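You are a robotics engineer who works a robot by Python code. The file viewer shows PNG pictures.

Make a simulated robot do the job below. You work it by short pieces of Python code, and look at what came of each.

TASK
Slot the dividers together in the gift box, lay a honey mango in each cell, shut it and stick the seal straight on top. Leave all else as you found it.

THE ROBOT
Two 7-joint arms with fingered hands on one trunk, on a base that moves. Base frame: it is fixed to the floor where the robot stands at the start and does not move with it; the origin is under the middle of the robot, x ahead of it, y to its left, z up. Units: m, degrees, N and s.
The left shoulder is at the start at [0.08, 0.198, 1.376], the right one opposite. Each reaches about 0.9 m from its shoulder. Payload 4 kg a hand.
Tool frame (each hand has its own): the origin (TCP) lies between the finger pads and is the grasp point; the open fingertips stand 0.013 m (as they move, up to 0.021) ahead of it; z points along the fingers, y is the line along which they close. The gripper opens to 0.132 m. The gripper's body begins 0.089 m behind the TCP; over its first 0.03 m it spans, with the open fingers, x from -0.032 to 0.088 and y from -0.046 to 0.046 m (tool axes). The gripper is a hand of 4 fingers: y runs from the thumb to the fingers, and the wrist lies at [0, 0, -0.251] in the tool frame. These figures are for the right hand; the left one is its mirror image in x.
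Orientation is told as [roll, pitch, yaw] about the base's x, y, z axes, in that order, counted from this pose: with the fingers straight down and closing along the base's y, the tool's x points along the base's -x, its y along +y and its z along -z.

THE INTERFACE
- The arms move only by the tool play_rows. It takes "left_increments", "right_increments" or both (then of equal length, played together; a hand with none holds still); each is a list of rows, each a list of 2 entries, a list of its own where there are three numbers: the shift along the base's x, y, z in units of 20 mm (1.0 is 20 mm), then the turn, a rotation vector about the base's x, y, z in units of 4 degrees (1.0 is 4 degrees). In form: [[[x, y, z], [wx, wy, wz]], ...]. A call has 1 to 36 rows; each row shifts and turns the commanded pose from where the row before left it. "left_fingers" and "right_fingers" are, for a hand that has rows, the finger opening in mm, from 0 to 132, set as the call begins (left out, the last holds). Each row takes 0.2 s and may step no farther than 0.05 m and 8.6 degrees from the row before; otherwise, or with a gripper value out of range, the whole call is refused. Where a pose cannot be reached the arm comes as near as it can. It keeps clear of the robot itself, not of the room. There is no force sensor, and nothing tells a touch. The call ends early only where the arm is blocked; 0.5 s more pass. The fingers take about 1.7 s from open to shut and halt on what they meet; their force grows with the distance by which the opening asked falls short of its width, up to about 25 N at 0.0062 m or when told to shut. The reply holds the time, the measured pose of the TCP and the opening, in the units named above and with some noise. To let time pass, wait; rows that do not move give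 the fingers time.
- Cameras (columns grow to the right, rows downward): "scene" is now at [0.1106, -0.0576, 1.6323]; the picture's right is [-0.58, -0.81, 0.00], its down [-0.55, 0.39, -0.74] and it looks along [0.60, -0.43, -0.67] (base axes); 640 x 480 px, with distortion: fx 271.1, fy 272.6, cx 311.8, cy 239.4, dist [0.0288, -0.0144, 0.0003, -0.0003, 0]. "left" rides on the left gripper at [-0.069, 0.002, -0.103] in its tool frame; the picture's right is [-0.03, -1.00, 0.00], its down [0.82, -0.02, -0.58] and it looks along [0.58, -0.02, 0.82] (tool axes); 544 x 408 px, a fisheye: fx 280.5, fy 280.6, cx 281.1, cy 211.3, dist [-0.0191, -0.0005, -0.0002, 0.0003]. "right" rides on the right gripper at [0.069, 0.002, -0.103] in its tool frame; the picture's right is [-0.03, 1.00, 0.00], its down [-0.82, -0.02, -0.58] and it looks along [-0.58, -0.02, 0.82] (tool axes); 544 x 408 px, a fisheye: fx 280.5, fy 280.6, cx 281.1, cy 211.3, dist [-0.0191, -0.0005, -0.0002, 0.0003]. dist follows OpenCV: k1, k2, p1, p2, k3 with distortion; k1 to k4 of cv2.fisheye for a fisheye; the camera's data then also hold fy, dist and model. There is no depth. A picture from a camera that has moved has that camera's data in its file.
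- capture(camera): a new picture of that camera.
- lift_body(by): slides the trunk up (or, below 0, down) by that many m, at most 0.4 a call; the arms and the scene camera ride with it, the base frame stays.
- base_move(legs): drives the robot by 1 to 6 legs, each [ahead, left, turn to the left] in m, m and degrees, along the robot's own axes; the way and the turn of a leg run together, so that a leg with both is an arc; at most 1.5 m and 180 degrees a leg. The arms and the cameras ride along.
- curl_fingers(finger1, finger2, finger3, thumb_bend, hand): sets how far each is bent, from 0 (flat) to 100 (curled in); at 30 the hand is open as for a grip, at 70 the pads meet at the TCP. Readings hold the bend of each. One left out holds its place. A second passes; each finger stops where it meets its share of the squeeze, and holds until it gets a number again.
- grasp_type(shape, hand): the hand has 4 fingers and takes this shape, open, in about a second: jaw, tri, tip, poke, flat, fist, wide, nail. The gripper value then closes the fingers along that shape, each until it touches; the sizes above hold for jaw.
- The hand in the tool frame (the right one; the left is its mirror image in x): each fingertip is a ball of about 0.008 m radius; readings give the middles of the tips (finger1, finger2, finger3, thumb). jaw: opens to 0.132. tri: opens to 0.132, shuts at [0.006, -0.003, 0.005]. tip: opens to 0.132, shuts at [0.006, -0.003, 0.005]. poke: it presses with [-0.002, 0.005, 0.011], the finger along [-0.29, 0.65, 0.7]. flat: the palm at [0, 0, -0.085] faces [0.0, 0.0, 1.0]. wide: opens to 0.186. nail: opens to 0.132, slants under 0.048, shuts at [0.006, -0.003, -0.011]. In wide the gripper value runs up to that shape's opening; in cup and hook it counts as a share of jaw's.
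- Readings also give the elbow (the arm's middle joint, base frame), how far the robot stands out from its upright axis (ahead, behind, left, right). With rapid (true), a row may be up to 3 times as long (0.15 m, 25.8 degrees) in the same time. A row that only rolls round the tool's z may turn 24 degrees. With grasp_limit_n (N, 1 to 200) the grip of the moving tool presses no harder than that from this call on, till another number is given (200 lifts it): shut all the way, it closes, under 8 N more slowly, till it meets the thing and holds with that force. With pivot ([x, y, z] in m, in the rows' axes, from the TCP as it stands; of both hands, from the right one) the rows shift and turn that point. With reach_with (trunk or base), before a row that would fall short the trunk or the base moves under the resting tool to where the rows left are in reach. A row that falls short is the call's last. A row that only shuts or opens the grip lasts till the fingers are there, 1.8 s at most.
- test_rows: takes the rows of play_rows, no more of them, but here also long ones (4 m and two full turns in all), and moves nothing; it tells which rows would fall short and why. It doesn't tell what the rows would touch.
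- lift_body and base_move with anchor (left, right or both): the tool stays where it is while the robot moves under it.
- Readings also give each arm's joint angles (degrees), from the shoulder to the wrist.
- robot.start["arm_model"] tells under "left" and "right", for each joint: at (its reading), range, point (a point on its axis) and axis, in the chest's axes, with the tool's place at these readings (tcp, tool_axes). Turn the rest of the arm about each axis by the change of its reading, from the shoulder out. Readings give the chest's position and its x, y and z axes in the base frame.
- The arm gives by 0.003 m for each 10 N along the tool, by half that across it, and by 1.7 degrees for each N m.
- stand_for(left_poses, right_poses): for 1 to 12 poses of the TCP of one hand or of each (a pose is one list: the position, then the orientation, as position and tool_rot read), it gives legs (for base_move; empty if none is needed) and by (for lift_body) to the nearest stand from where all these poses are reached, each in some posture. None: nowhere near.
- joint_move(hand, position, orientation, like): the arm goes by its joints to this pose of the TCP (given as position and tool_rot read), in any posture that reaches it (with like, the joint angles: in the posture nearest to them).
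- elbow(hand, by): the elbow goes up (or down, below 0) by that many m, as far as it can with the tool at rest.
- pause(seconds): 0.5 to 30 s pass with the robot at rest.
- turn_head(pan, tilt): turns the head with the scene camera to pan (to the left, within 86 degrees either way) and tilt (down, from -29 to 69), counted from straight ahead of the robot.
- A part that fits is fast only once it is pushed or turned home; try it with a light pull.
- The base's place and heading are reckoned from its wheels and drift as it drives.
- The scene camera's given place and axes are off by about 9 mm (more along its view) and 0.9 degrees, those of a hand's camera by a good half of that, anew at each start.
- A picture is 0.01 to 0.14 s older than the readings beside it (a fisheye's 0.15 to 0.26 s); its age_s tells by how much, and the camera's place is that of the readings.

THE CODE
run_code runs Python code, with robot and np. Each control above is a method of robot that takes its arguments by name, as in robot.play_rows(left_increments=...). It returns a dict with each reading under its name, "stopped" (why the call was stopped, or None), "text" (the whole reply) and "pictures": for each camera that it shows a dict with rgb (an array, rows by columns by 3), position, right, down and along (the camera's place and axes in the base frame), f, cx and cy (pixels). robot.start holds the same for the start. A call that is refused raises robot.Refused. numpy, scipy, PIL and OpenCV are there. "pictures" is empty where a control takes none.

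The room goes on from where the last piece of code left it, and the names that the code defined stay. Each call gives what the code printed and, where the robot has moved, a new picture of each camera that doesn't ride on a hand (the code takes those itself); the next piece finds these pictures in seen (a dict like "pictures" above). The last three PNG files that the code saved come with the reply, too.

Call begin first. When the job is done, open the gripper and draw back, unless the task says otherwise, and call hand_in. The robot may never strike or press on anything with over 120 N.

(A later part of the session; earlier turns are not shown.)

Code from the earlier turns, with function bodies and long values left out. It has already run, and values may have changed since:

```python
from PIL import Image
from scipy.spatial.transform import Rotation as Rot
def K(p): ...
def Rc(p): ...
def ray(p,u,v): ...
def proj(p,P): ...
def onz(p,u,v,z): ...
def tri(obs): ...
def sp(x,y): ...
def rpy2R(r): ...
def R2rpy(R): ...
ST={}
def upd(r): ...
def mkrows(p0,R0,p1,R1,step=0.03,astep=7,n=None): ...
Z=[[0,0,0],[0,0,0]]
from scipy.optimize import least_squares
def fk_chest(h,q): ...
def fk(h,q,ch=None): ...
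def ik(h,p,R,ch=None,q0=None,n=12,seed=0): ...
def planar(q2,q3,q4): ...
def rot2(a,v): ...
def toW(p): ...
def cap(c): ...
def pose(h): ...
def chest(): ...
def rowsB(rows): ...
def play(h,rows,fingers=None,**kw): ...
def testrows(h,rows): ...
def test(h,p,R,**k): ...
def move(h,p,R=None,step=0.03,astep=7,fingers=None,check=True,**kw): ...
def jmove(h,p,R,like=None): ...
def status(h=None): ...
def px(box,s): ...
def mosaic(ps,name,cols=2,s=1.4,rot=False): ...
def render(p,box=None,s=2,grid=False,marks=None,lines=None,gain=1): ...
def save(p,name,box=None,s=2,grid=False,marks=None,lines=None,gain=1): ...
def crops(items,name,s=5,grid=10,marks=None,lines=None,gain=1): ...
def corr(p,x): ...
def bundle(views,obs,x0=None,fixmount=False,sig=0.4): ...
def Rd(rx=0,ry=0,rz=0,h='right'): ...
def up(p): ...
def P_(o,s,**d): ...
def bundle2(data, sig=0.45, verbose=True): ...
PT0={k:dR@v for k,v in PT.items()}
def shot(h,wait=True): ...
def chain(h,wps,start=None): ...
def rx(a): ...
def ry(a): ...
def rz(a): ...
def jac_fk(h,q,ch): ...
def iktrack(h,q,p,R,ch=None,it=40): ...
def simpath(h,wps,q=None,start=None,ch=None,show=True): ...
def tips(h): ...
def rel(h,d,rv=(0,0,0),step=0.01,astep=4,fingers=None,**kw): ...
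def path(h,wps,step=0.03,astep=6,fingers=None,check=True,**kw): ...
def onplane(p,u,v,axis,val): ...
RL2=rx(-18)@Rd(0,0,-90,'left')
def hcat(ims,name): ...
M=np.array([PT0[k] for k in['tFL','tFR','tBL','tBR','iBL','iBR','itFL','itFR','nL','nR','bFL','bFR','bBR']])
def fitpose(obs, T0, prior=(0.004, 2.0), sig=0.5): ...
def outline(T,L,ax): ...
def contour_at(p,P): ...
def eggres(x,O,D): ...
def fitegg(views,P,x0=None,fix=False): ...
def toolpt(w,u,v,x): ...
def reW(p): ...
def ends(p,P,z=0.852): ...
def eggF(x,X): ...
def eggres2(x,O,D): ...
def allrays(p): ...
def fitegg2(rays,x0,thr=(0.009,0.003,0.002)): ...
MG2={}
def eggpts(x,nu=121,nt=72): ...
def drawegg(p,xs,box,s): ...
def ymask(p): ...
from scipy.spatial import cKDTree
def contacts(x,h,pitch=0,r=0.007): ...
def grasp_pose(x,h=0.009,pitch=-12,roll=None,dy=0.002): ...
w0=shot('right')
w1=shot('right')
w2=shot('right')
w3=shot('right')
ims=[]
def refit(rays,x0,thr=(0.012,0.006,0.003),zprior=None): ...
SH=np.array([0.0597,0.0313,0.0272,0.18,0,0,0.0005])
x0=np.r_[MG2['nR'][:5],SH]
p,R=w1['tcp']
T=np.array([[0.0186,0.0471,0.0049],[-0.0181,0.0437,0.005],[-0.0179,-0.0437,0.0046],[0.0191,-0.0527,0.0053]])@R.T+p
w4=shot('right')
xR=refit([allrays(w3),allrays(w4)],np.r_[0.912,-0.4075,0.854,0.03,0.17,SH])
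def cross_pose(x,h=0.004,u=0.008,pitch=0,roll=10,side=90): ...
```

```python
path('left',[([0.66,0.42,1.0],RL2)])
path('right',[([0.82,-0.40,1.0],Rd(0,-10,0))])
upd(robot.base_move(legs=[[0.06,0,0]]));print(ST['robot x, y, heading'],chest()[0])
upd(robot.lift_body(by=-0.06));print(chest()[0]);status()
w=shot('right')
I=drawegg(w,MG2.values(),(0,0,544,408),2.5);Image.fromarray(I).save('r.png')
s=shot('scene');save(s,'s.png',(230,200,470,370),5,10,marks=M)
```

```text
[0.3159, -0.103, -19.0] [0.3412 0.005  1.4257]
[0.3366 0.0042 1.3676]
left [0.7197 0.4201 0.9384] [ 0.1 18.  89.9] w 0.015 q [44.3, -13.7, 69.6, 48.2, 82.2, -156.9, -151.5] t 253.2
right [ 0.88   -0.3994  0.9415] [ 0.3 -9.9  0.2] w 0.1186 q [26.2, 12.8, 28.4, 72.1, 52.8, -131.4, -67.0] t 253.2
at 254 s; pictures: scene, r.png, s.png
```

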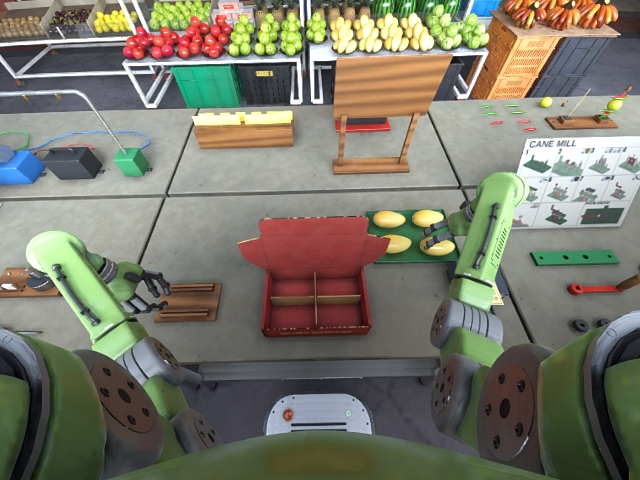

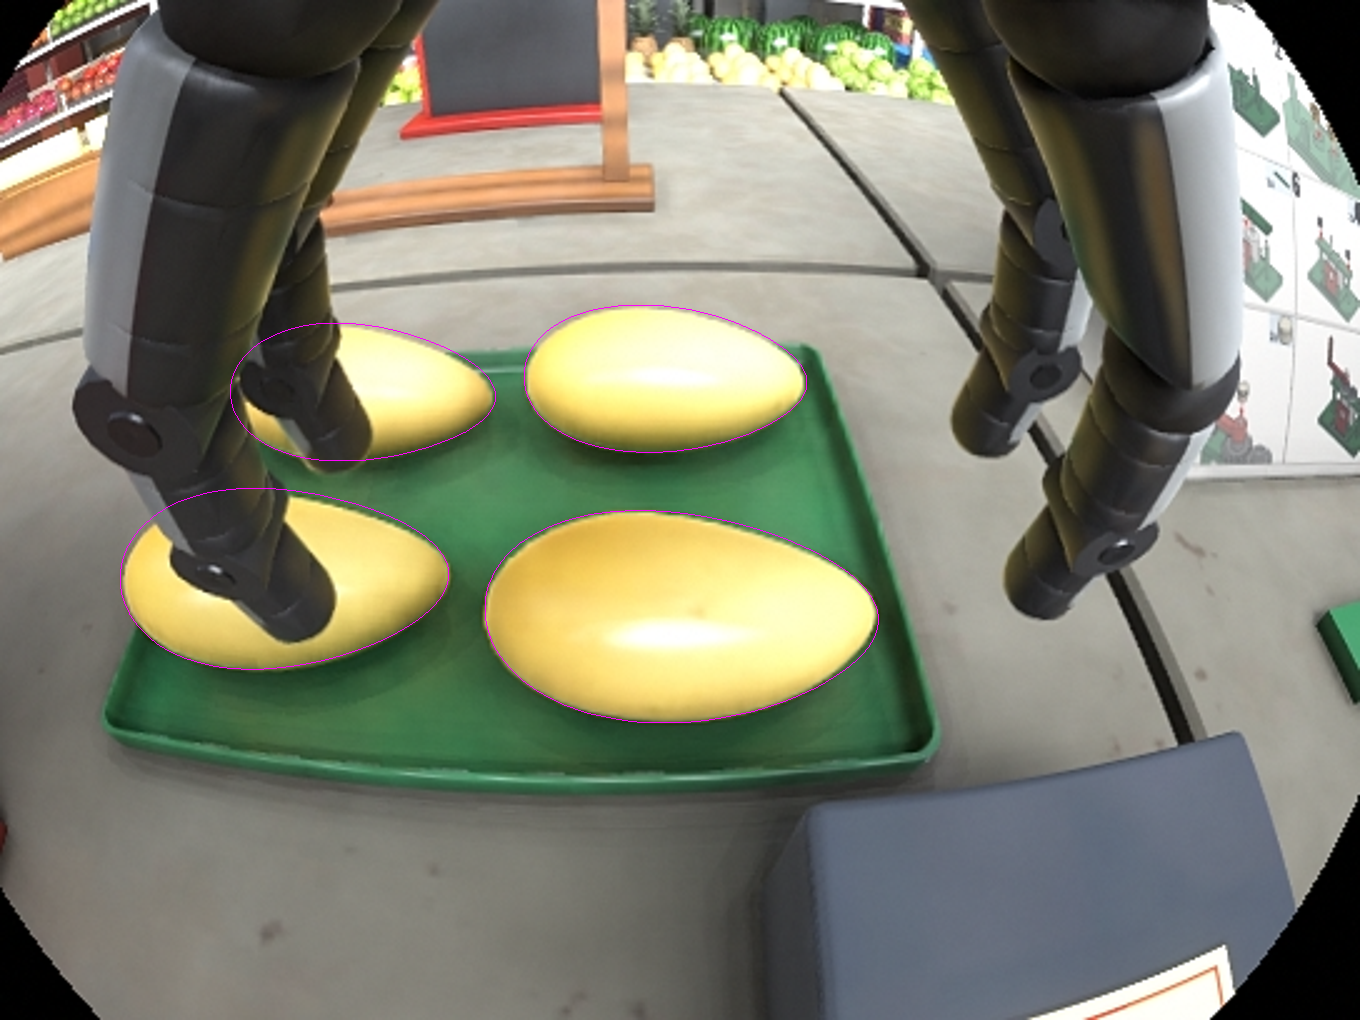

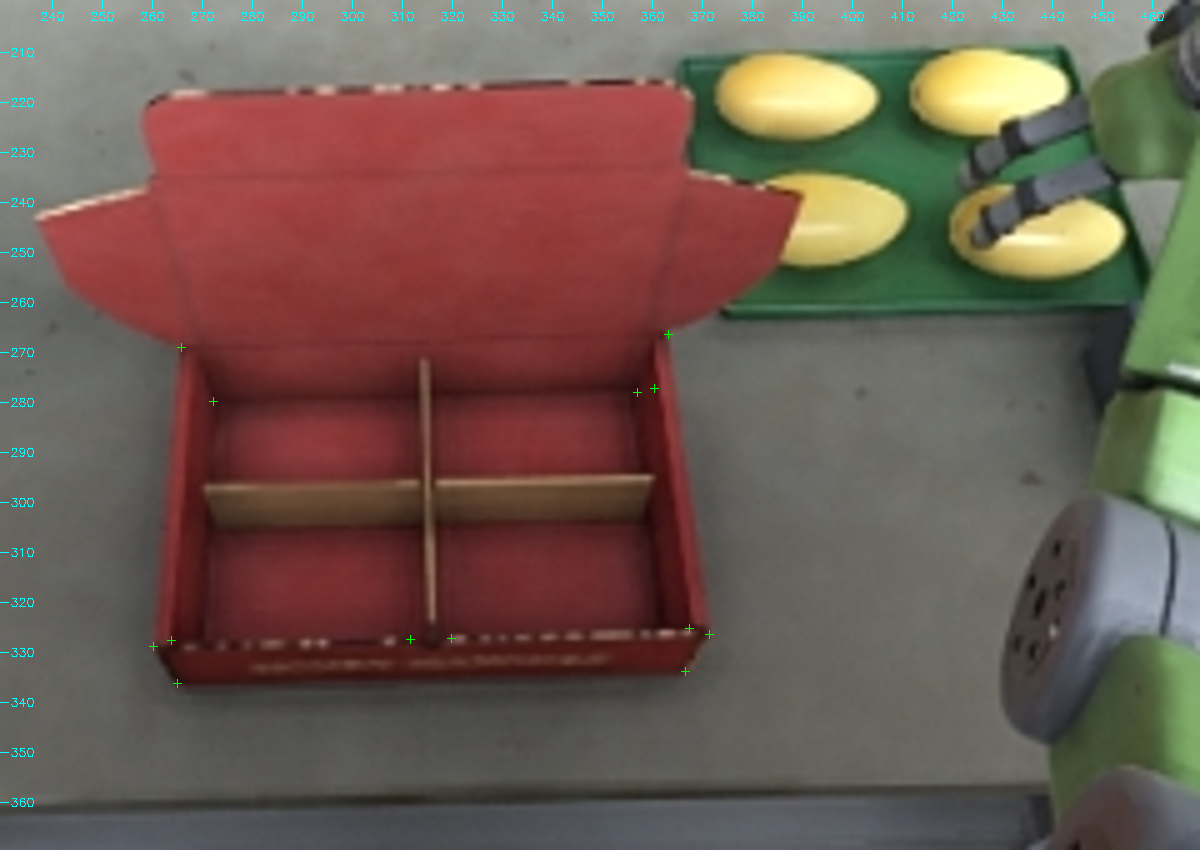

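```python
print('dispenser rear top',onz(w,326,323,0.885),onz(w,496,294,0.885))
pg,Rg=cross_pose(xR,h=0.006,u=0.008,side=-90,roll=8,pitch=0)
path('right',[(pg+[0,0,0.07],Rg)],fingers=78)
move('right',pg+[0,0,0.02],Rg,step=0.012);move('right',pg,Rg,step=0.006)
w0=shot('right');status('right');print(pg,ST['right_fingertips'])
play('right',[Z],fingers=30,grasp_limit_n=8)
for i in range(3):
    play('right',[Z,Z]);print(ST['right_gripper_width'],ST['right_fingertips'])
w1=shot('right')
hcat([drawegg(ww,[xR],(60,60,460,360),1.9) for ww in(w0,w1)],'r.png')
```

```text
dispenser rear top [ 0.8397 -0.4282  0.885 ] [ 0.8348 -0.5498  0.885 ]
right [ 0.9116 -0.4043  0.8644] [  0.1   8.  -86.8] w 0.0783 q [26.2, 33.5, 20.4, 35.3, 44.5, -113.7, 8.1] t 260.3
[ 0.9111 -0.4022  0.8669] [[0.0181, 0.0472, 0.0048], [-0.0184, 0.0458, 0.0051], [-0.0181, -0.0466, 0.005], [0.019, -0.0474, 0.0057]]
0.0511 [[0.0188, 0.0352, 0.0052], [-0.018, 0.0324, 0.0052], [-0.0182, -0.0317, 0.0048], [0.0195, -0.0324, 0.0051]]
0.0511 [[0.0188, 0.0352, 0.0052], [-0.018, 0.0324, 0.0052], [-0.0182, -0.0317, 0.0048], [0.0195, -0.0324, 0.0051]]
0.0511 [[0.0188, 0.0352, 0.0052], [-0.018, 0.0324, 0.0052], [-0.0182, -0.0317, 0.0048], [0.0195, -0.0324, 0.0051]]
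at 264 s; pictures: scene, r.png
```

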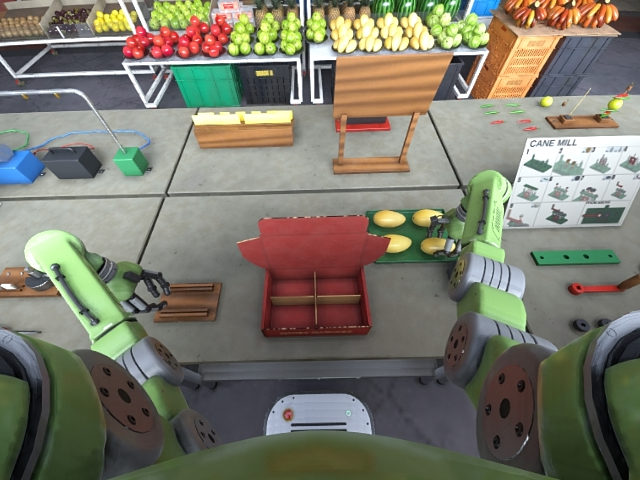

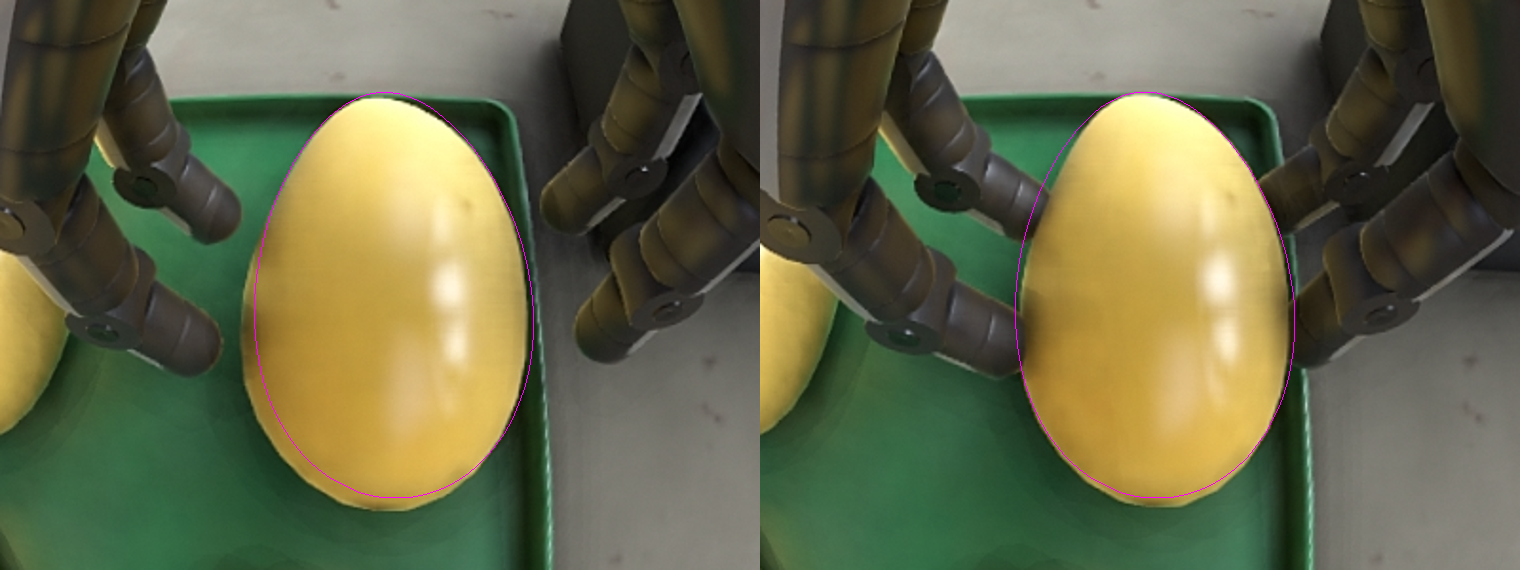

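```python
rel('right',[0,0,0.015],step=0.004)
w2=shot('right');print(ST['right_gripper_width'],ST['right_fingertips'])
robot.pause(seconds=2)
w3=shot('right');print(ST['right_gripper_width'],ST['right_fingertips'])
hcat([render(ww,(140,80,400,360),2,20) for ww in(w1,w2,w3)],'r.png')
for ww in (w1,w3):
    x=refit([allrays(ww)],xR+np.r_[0,0,0.015*(ww is w3),np.zeros(9)]);p,R=ww['tcp'];print(R.T@(x[:3]-p))
```

```text
0.0509 [[0.0188, 0.0352, 0.0052], [-0.0177, 0.032, 0.0045], [-0.0182, -0.0317, 0.0048], [0.0195, -0.0324, 0.0051]]
0.0509 [[0.0188, 0.0352, 0.0052], [-0.0177, 0.032, 0.0045], [-0.0182, -0.0317, 0.0048], [0.0195, -0.0324, 0.0051]]
c [ 0.9105 -0.4071  0.8531] yaw 0.9 tilt 7.3 med 0.31 140
[-0.0044 -0.0012  0.0111]
c [ 0.9088 -0.4065  0.8662] yaw 1.3 tilt 7.5 med 0.35 138
[-0.0051 -0.0004  0.0131]
at 268 s; pictures: scene, r.png
```

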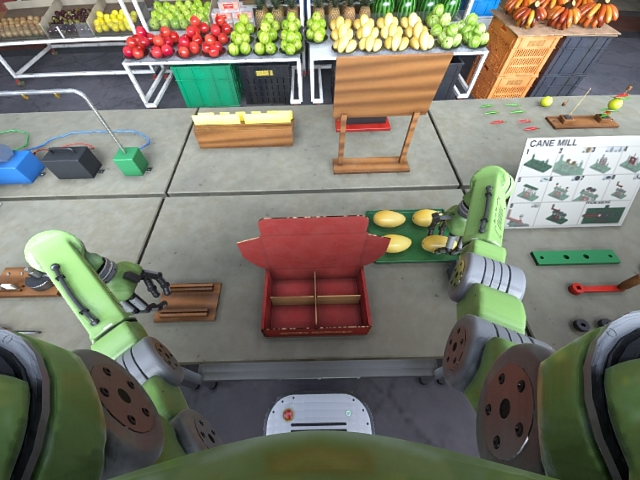

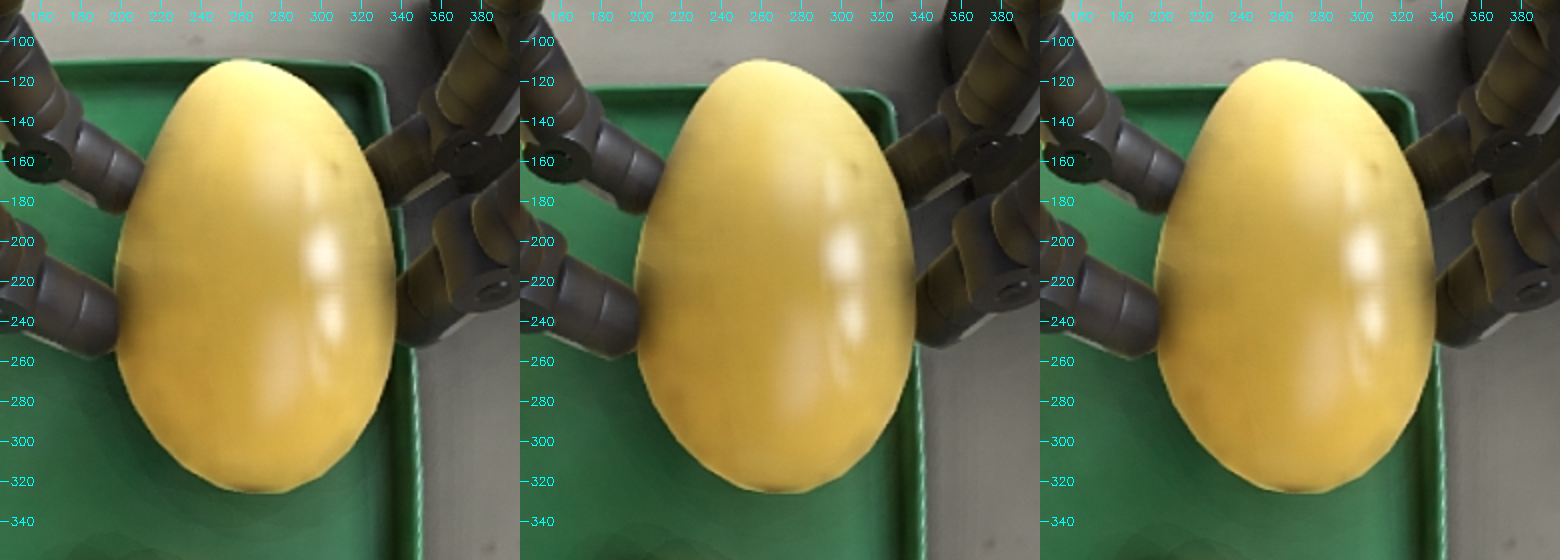

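```python
rel('right',[0,0,-0.0145],step=0.004)
play('right',[Z],fingers=68);play('right',[Z])
rel('right',[0,0,0.010],step=0.004)
play('right',[Z],fingers=20,grasp_limit_n=8);play('right',[Z,Z,Z]);print(ST['right_gripper_width'],ST['right_fingertips'])
w1=shot('right')
rel('right',[0,0,0.008],step=0.003)
w2=shot('right');print(ST['right_gripper_width'],ST['right_fingertips'])
robot.pause(seconds=4)
w3=shot('right');print(ST['right_gripper_width'],ST['right_fingertips'])
hcat([render(ww,(140,80,400,360),2,20) for ww in(w1,w2,w3)],'r.png')
for ww in (w1,w2,w3):
    x=refit([allrays(ww)],xR+np.r_[0,0,0.006*(ww is not w1),np.zeros(9)]);p,R=ww['tcp'];print(R.T@(x[:3]-p))
```

```text
0.0438 [[0.0181, 0.0309, 0.005], [-0.0182, 0.0278, 0.0051], [-0.0187, -0.0291, 0.0053], [0.0191, -0.0289, 0.0054]]
0.0372 [[0.0185, 0.027, 0.004], [-0.0182, 0.0235, 0.0044], [-0.0179, -0.024, 0.0046], [0.0191, -0.0236, 0.0037]]
0.0372 [[0.0185, 0.027, 0.004], [-0.0182, 0.0235, 0.0044], [-0.0179, -0.024, 0.0046], [0.0191, -0.0236, 0.0037]]
c [ 0.9099 -0.4078  0.8543] yaw 1.7 tilt 8.4 med 0.32 125
[-0.0087 -0.0017  0.0198]
c [ 0.9122 -0.4053  0.8559] yaw 3.9 tilt 10.4 med 0.27 102
[-0.006   0.0017  0.0283]
c [ 0.9119 -0.4052  0.8556] yaw 3.6 tilt 10.5 med 0.37 102
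[-0.0059  0.0014  0.0286]
at 280 s; pictures: scene, r.png
```

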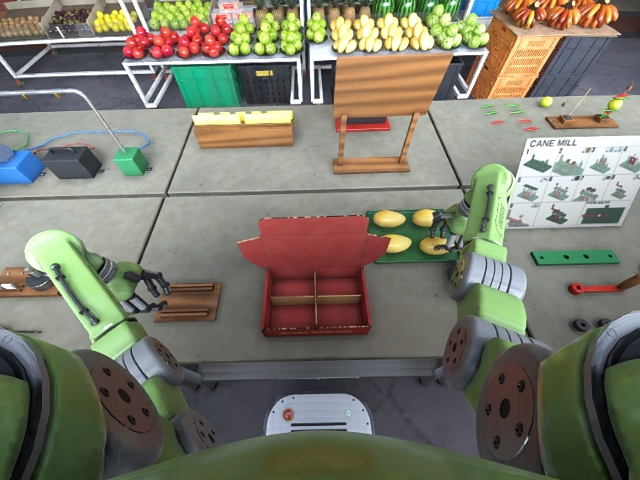

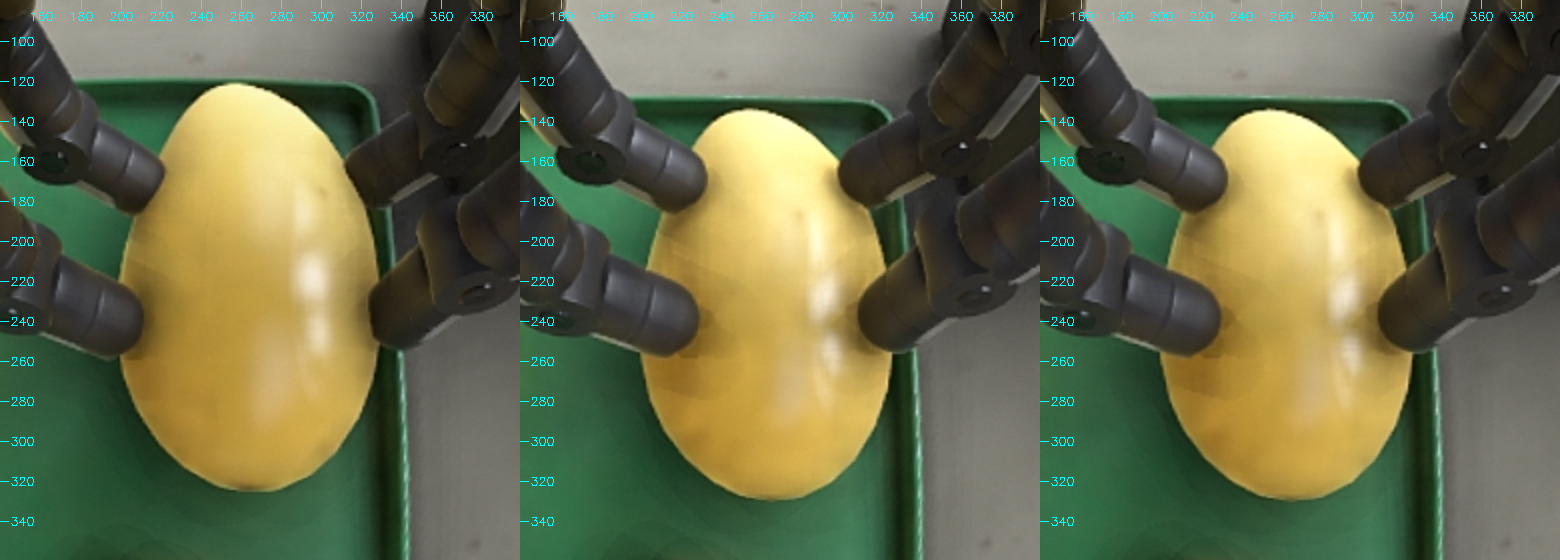

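```python
play('right',[Z],fingers=78)
rel('right',[0,0,0.04],step=0.01)
upd(robot.lift_body(by=0.06));print(chest()[0]);status()
RL0=Rd(0,0,0,'left')
path('left',[([0.74,0.30,0.97],Rd(0,0,-30,'left')),([0.7355,0.004,0.94],RL0)],fingers=24)
v=shot('left');status('left')
DV=lambda xc,yc:[[(xc,yc+.13,.883),(xc,yc-.13,.883)],[(xc+.08,yc,.883),(xc-.08,yc,.883)]]
save(v,'l.png',None,2.5,20,marks=M,lines=DV(0.7355,0.004),gain=1.3)
```

```text
[0.3374 0.005  1.4233]
left [0.7189 0.4196 1.    ] [ 0.  18.  89.9] w 0.015 q [44.3, -14.3, 71.5, 46.8, 81.9, -156.5, -151.9] t 284.0
right [ 0.9101 -0.4032  0.9838] [  0.1   8.1 -86.8] w 0.0769 q [26.2, 29.6, 31.7, 36.4, 52.1, -126.7, 16.8] t 284.0
left [0.7368 0.0029 0.9383] [ -0.3   0.  180. ] w 0.0248 q [-31.7, -29.2, 79.1, 46.2, 39.6, -118.4, -18.2] t 288.6
at 289 s; pictures: scene, l.png
```

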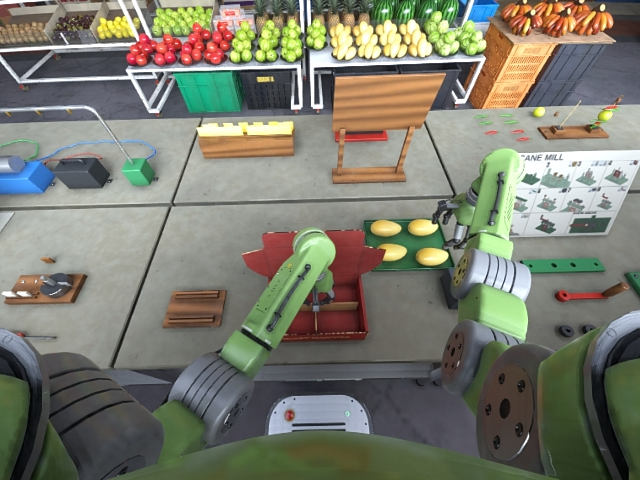

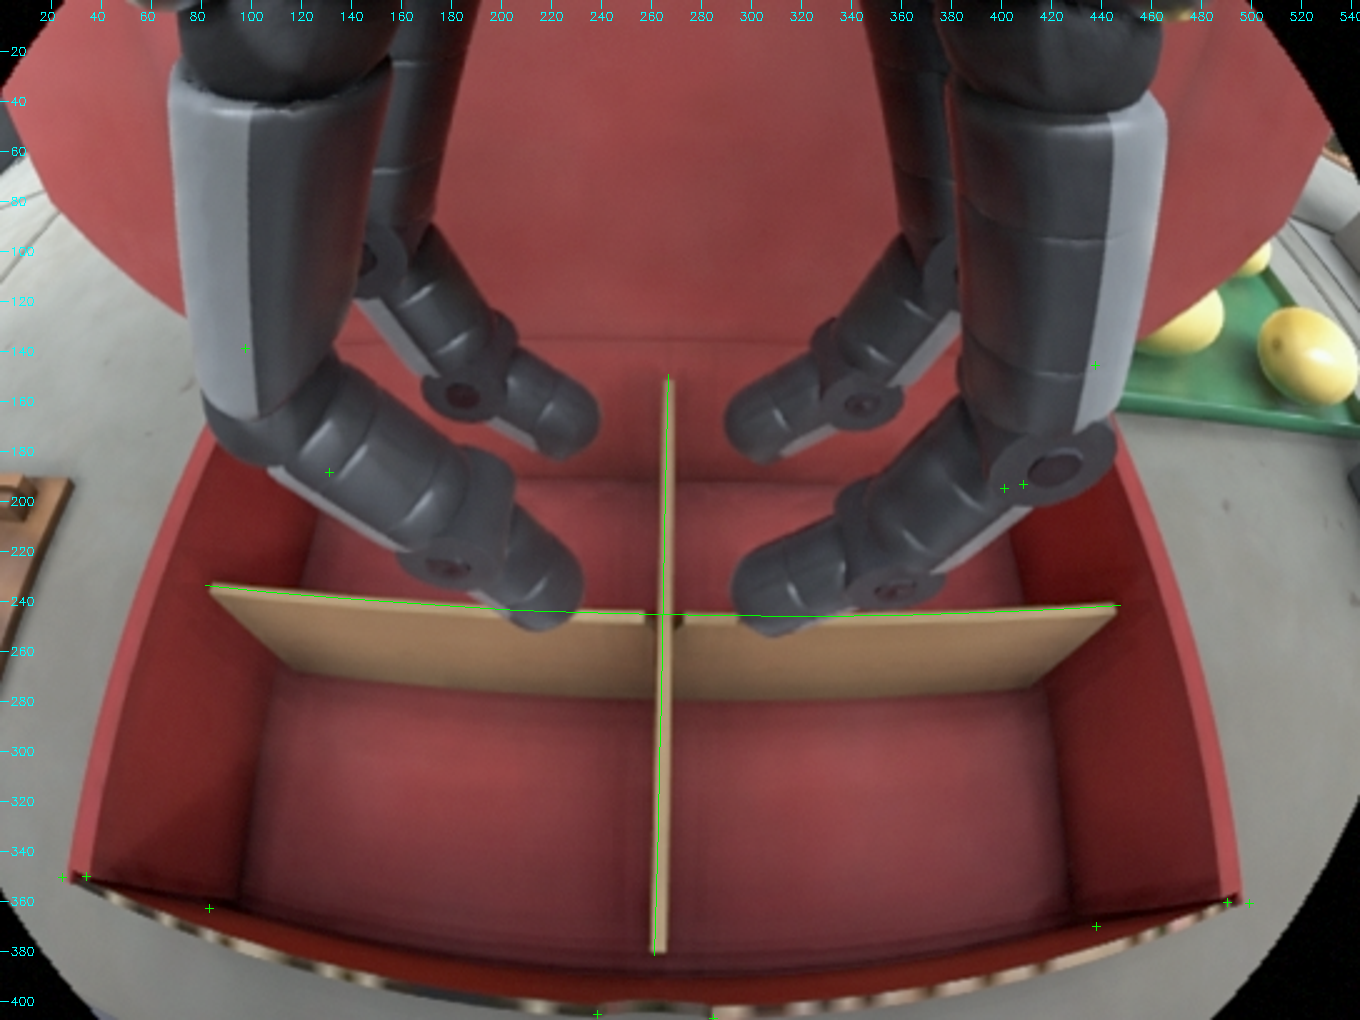

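```python
print(onz(v,260,400.5,0.894),onz(v,263,381,0.883),onz(v,300,192,0.824),onz(v,300,388,0.824))
move('left',[0.7355,0.0035,0.878],RL0,step=0.01)
play('left',[Z],fingers=0,grasp_limit_n=8);play('left',[Z])
rel('left',[-0.008,0,0],step=0.002)
play('left',[Z],fingers=22);play('left',[Z])
rel('left',[0,0,0.06],step=0.012)
v=shot('left');status('left')
save(v,'l.png',None,2.5,20,marks=M,lines=DV(0.7275,0.0035),gain=1.3)
```

```text
[0.6463 0.0045 0.894 ] [0.656  0.0032 0.883 ] [ 0.8189 -0.0282  0.824 ] [ 0.6473 -0.0236  0.824 ]
left [0.7302 0.0053 0.9389] [  0.1   0.  179.9] w 0.0208 q [-31.8, -31.6, 80.3, 47.4, 40.0, -118.0, -18.4] t 297.7
at 298 s; pictures: scene, l.png
```

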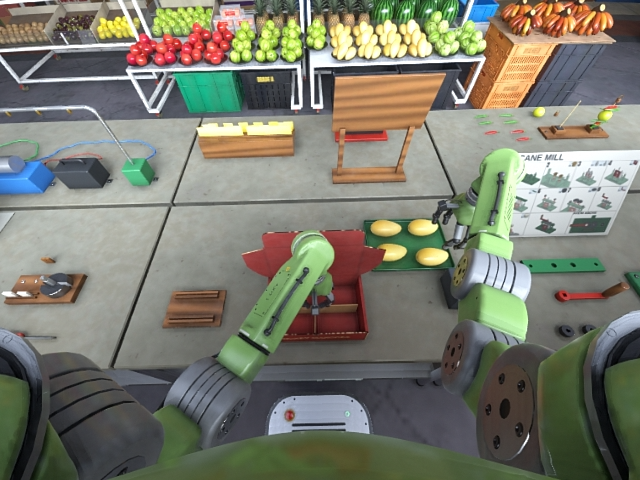

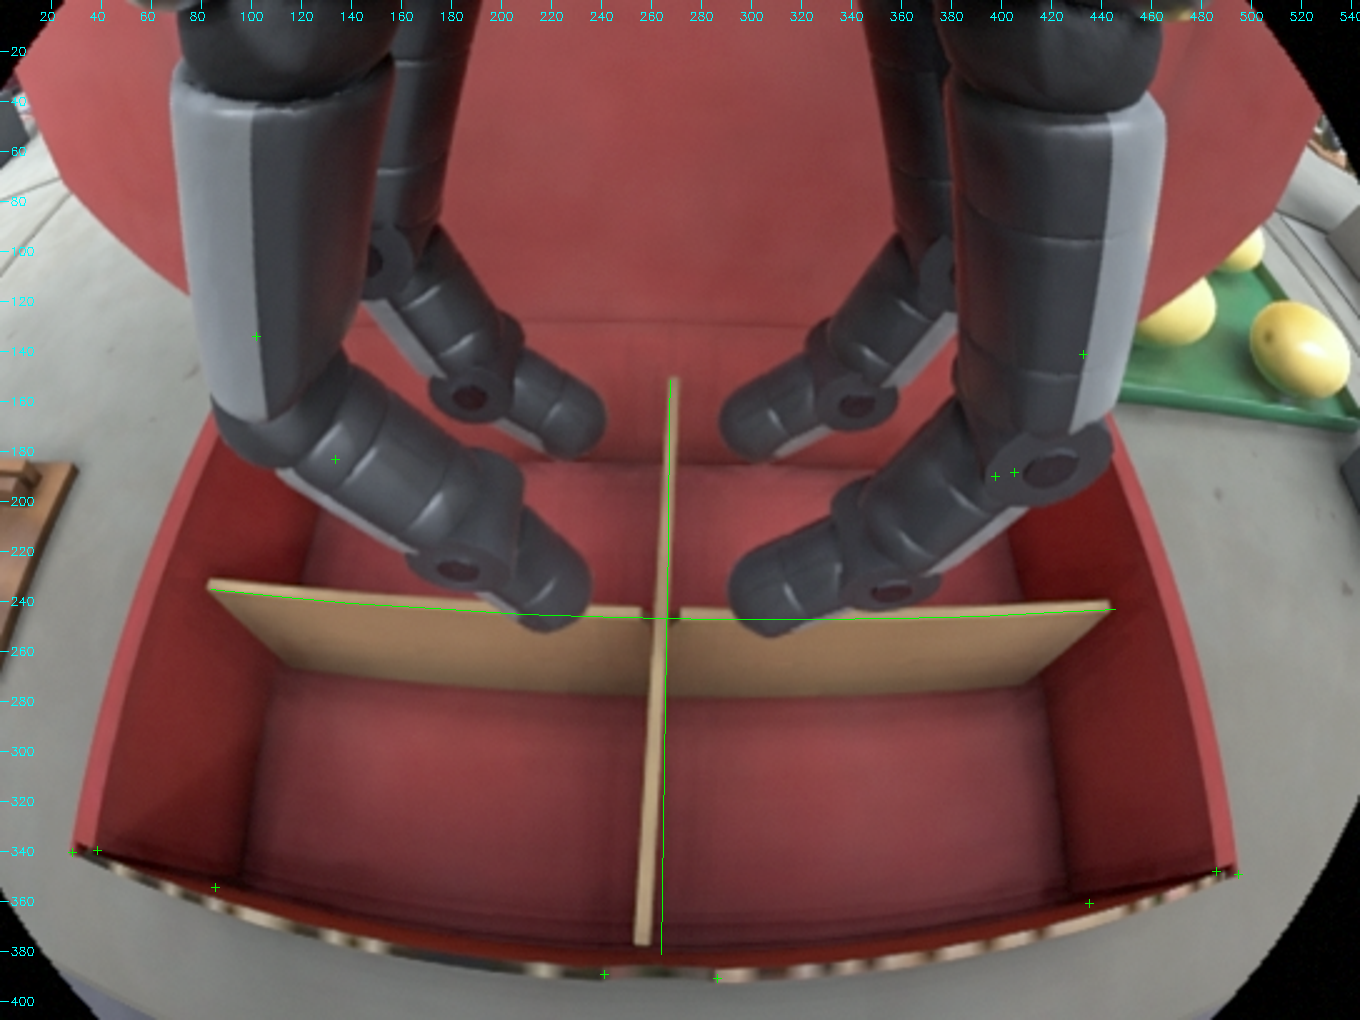

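```python
RLf=Rd(0,-40,0,'left')
path('left',[([0.76,0.03,0.98],Rd(0,-20,0,'left')),([0.795,0.03,1.04],RLf)],fingers=0)
s0=shot('scene');status('left')
rel('left',[0.075,0,-0.008],step=0.006)
s1=shot('scene')
rel('left',[-0.075,0,0.008],step=0.012)
s2=shot('scene');status('left')
hcat([render(s,(225,200,405,360),3,20,marks=np.array([PT0[k] for k in ['fL1','fR1','fL0','fR0','bFL','bFR']])) for s in(s0,s1,s2)],'s.png')
```

```text
left [0.7934 0.0281 1.0414] [ -0.1  40.  180. ] w 0.0 q [-38.3, -50.1, 75.6, 82.0, 2.2, -90.0, -25.6] t 300.2
left [0.7943 0.03   1.0396] [   0.1   40.  -179.9] w 0.0 q [-38.1, -50.3, 75.5, 82.2, 2.1, -89.4, -25.9] t 306.0
at 307 s; pictures: scene, s.png
```

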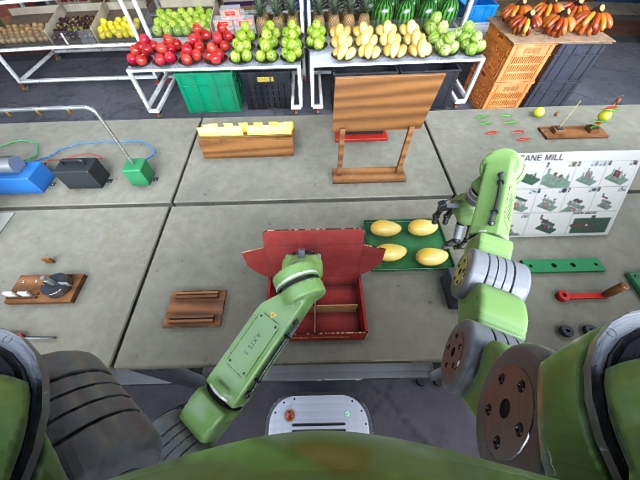

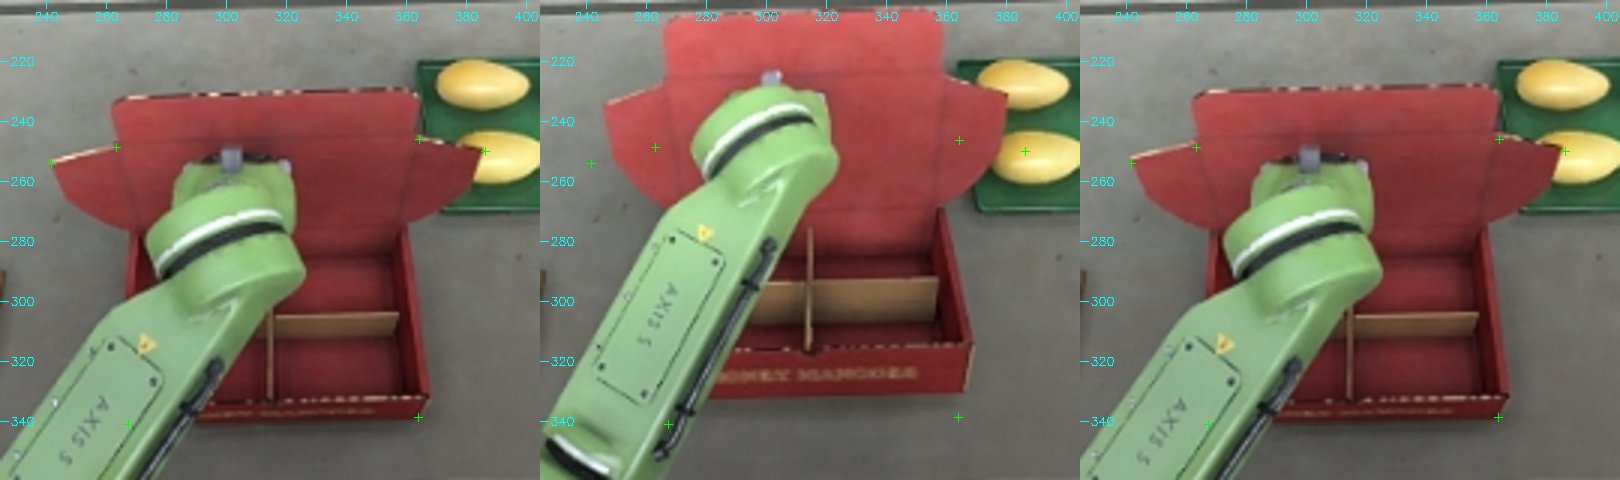

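```python
path('left',[([0.73,0.03,0.97],Rd(0,-10,0,'left'))],fingers=110)
v0=shot('left')
RLs=rx(-30)@Rd(0,0,-90,'left')
path('left',[([0.72,0.25,0.975],Rd(0,0,-45,'left')),([0.745,0.27,0.95],RLs)])
v=shot('left');status('left')
M2=np.array([PT0[k] for k in['tFL','tFR','tBL','tBR','iBL','iBR','itFL','itFR','nL','nR','bFL','bFR','bBR','bBL','fL0','fL1','fL2','fR0','fR1','fR2']])
save(v0,'a.png',None,2.5,20,marks=M2,lines=DV(0.729,0.004),gain=1.3)
save(v,'b.png',(120,0,420,300),4,20,marks=M2,lines=DV(0.729,0.004),gain=1.3)
```

```text
STOPPED: stopped in row 9 (left hand): the arm was blocked (arm near the robot's body); the commanded pose is now the measured one
left [0.7232 0.2262 0.9741] [ -0.4   1.2 139.7] w 0.1087 q [5.2, -44.4, 76.7, 76.0, 52.3, -136.8, -83.7] t 311.3
at 312 s; pictures: scene, a.png, b.png
```

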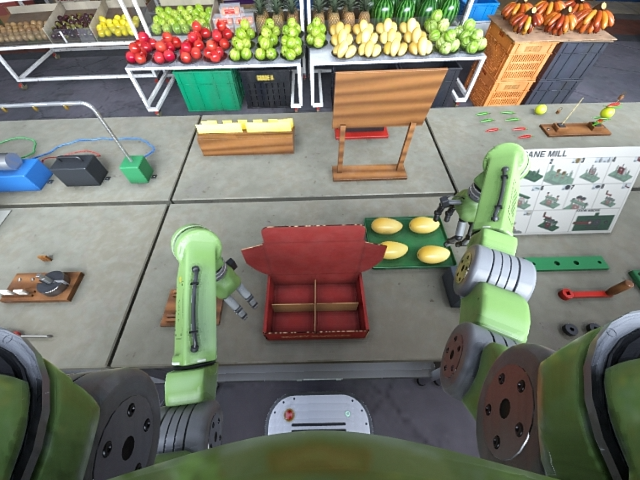

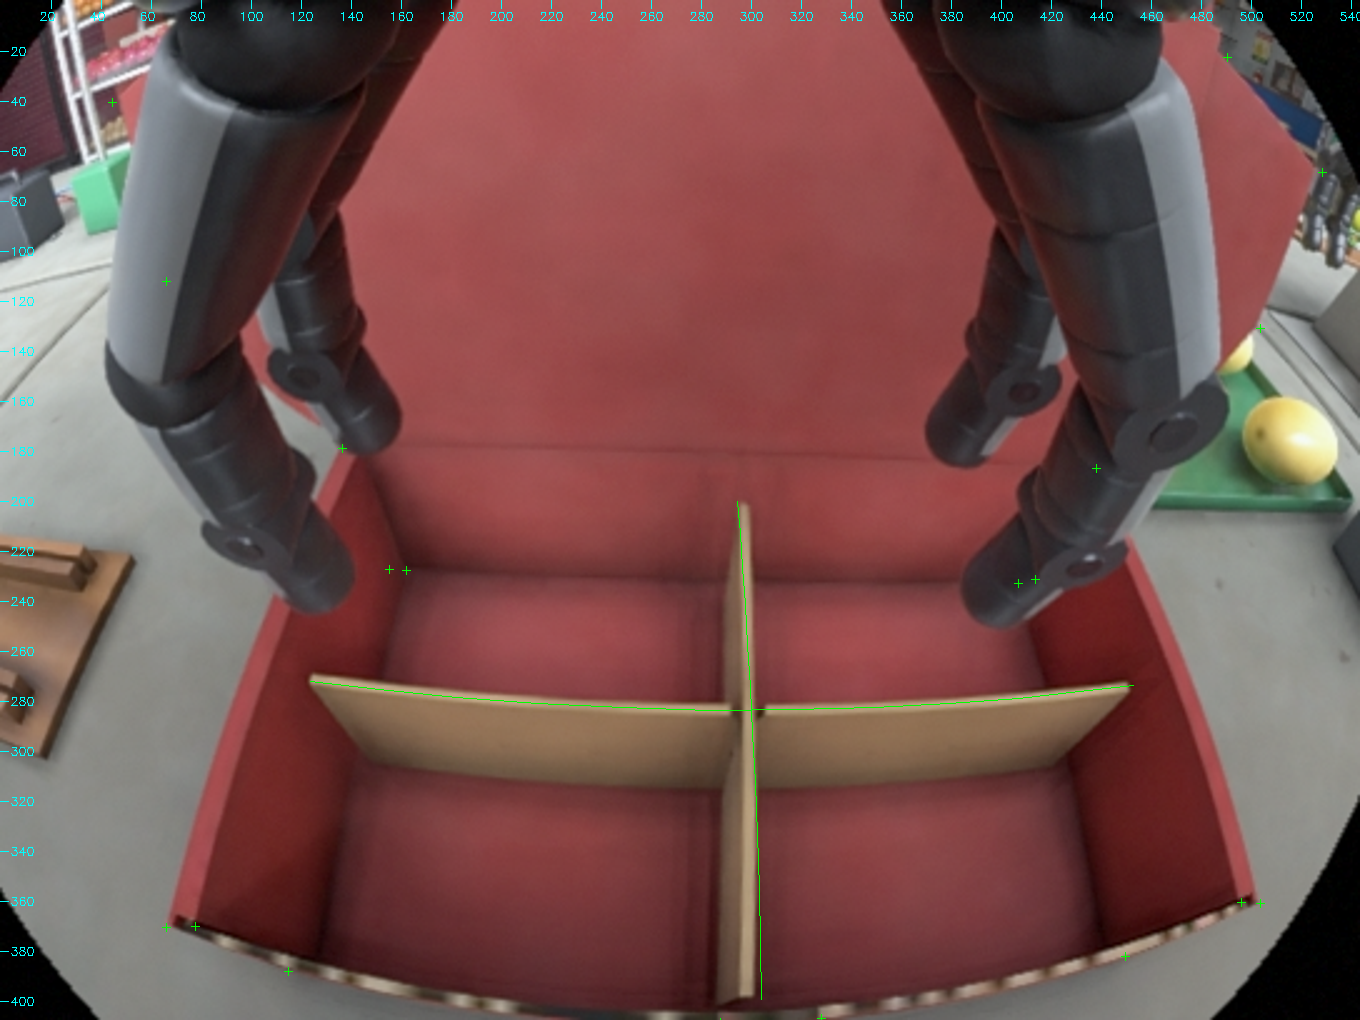

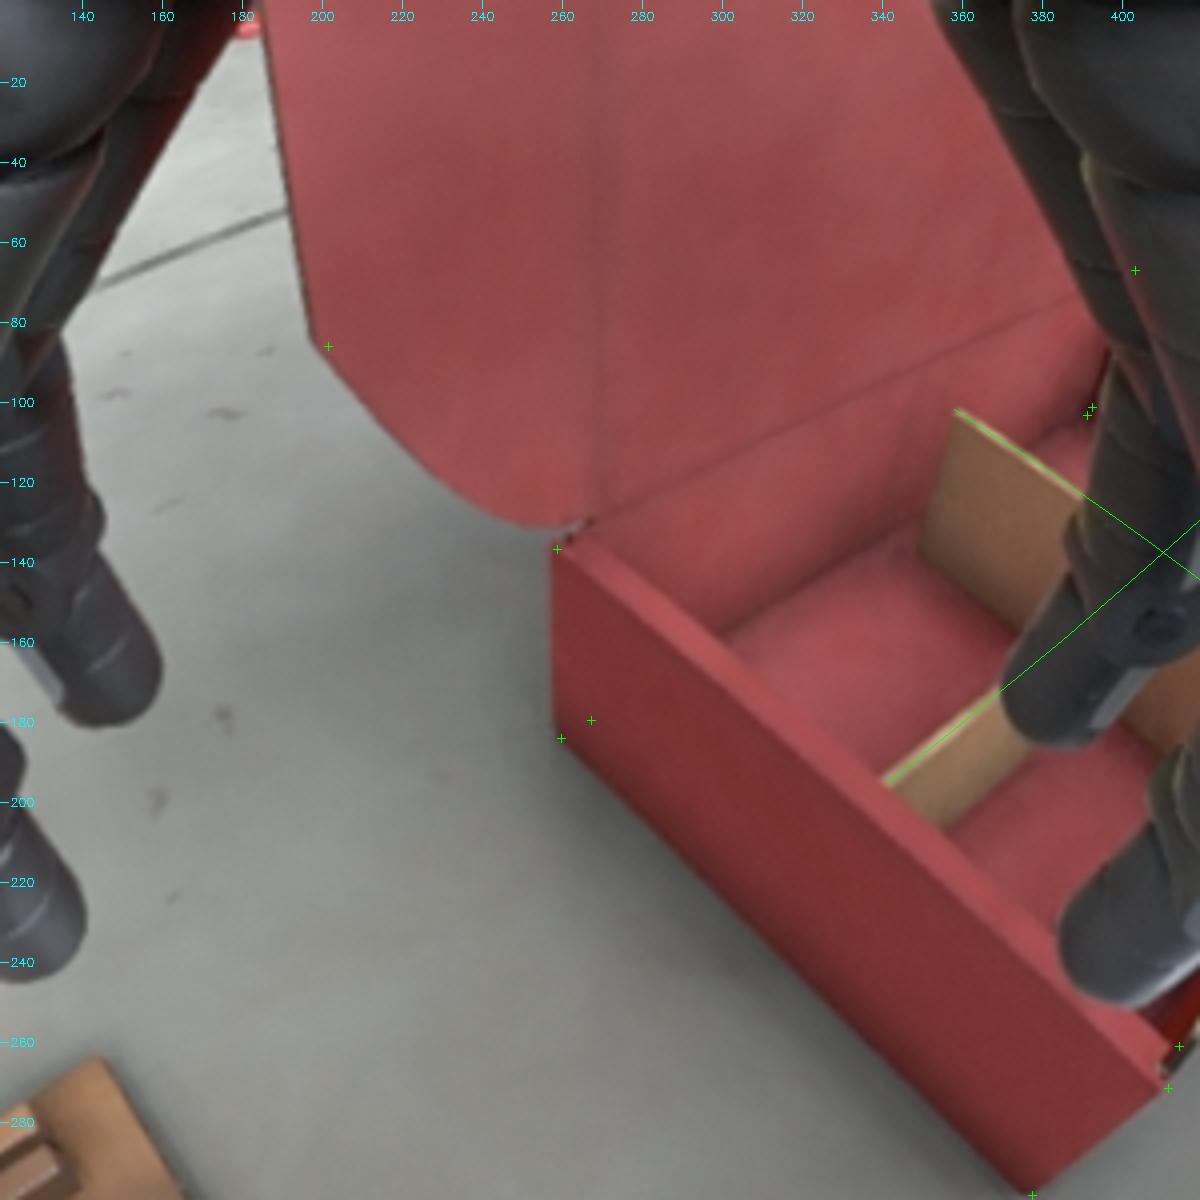

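```python
path('left',[([0.74,0.27,0.955],Rd(0,0,-50,'left')),([0.745,0.38,0.955],RLs)])
upd(robot.base_move(legs=[[0,-0.11,0]],anchor='right'));print(ST['robot x, y, heading'],chest()[0]);status()
v=shot('left');w=shot('right')
save(v,'b.png',(120,0,420,300),4,20,marks=M2,lines=DV(0.729,0.004),gain=1.3)
Image.fromarray(drawegg(w,MG2.values(),(0,0,544,408),2)).save('r.png')
```

```text
[0.2782, -0.2081, -18.8] [ 0.3357 -0.1093  1.405 ]
left [0.7428 0.2683 0.9548] [ 0.2 30.  90.3] w 0.1087 q [42.8, -6.5, 61.5, 41.9, 92.1, -157.1, -147.6] t 318.1
right [ 0.9126 -0.4038  0.9851] [ -0.1   8.1 -86.7] w 0.0769 q [15.1, 13.6, 55.0, 31.9, 54.2, -128.9, 29.6] t 318.1
at 319 s; pictures: scene, b.png, r.png
```

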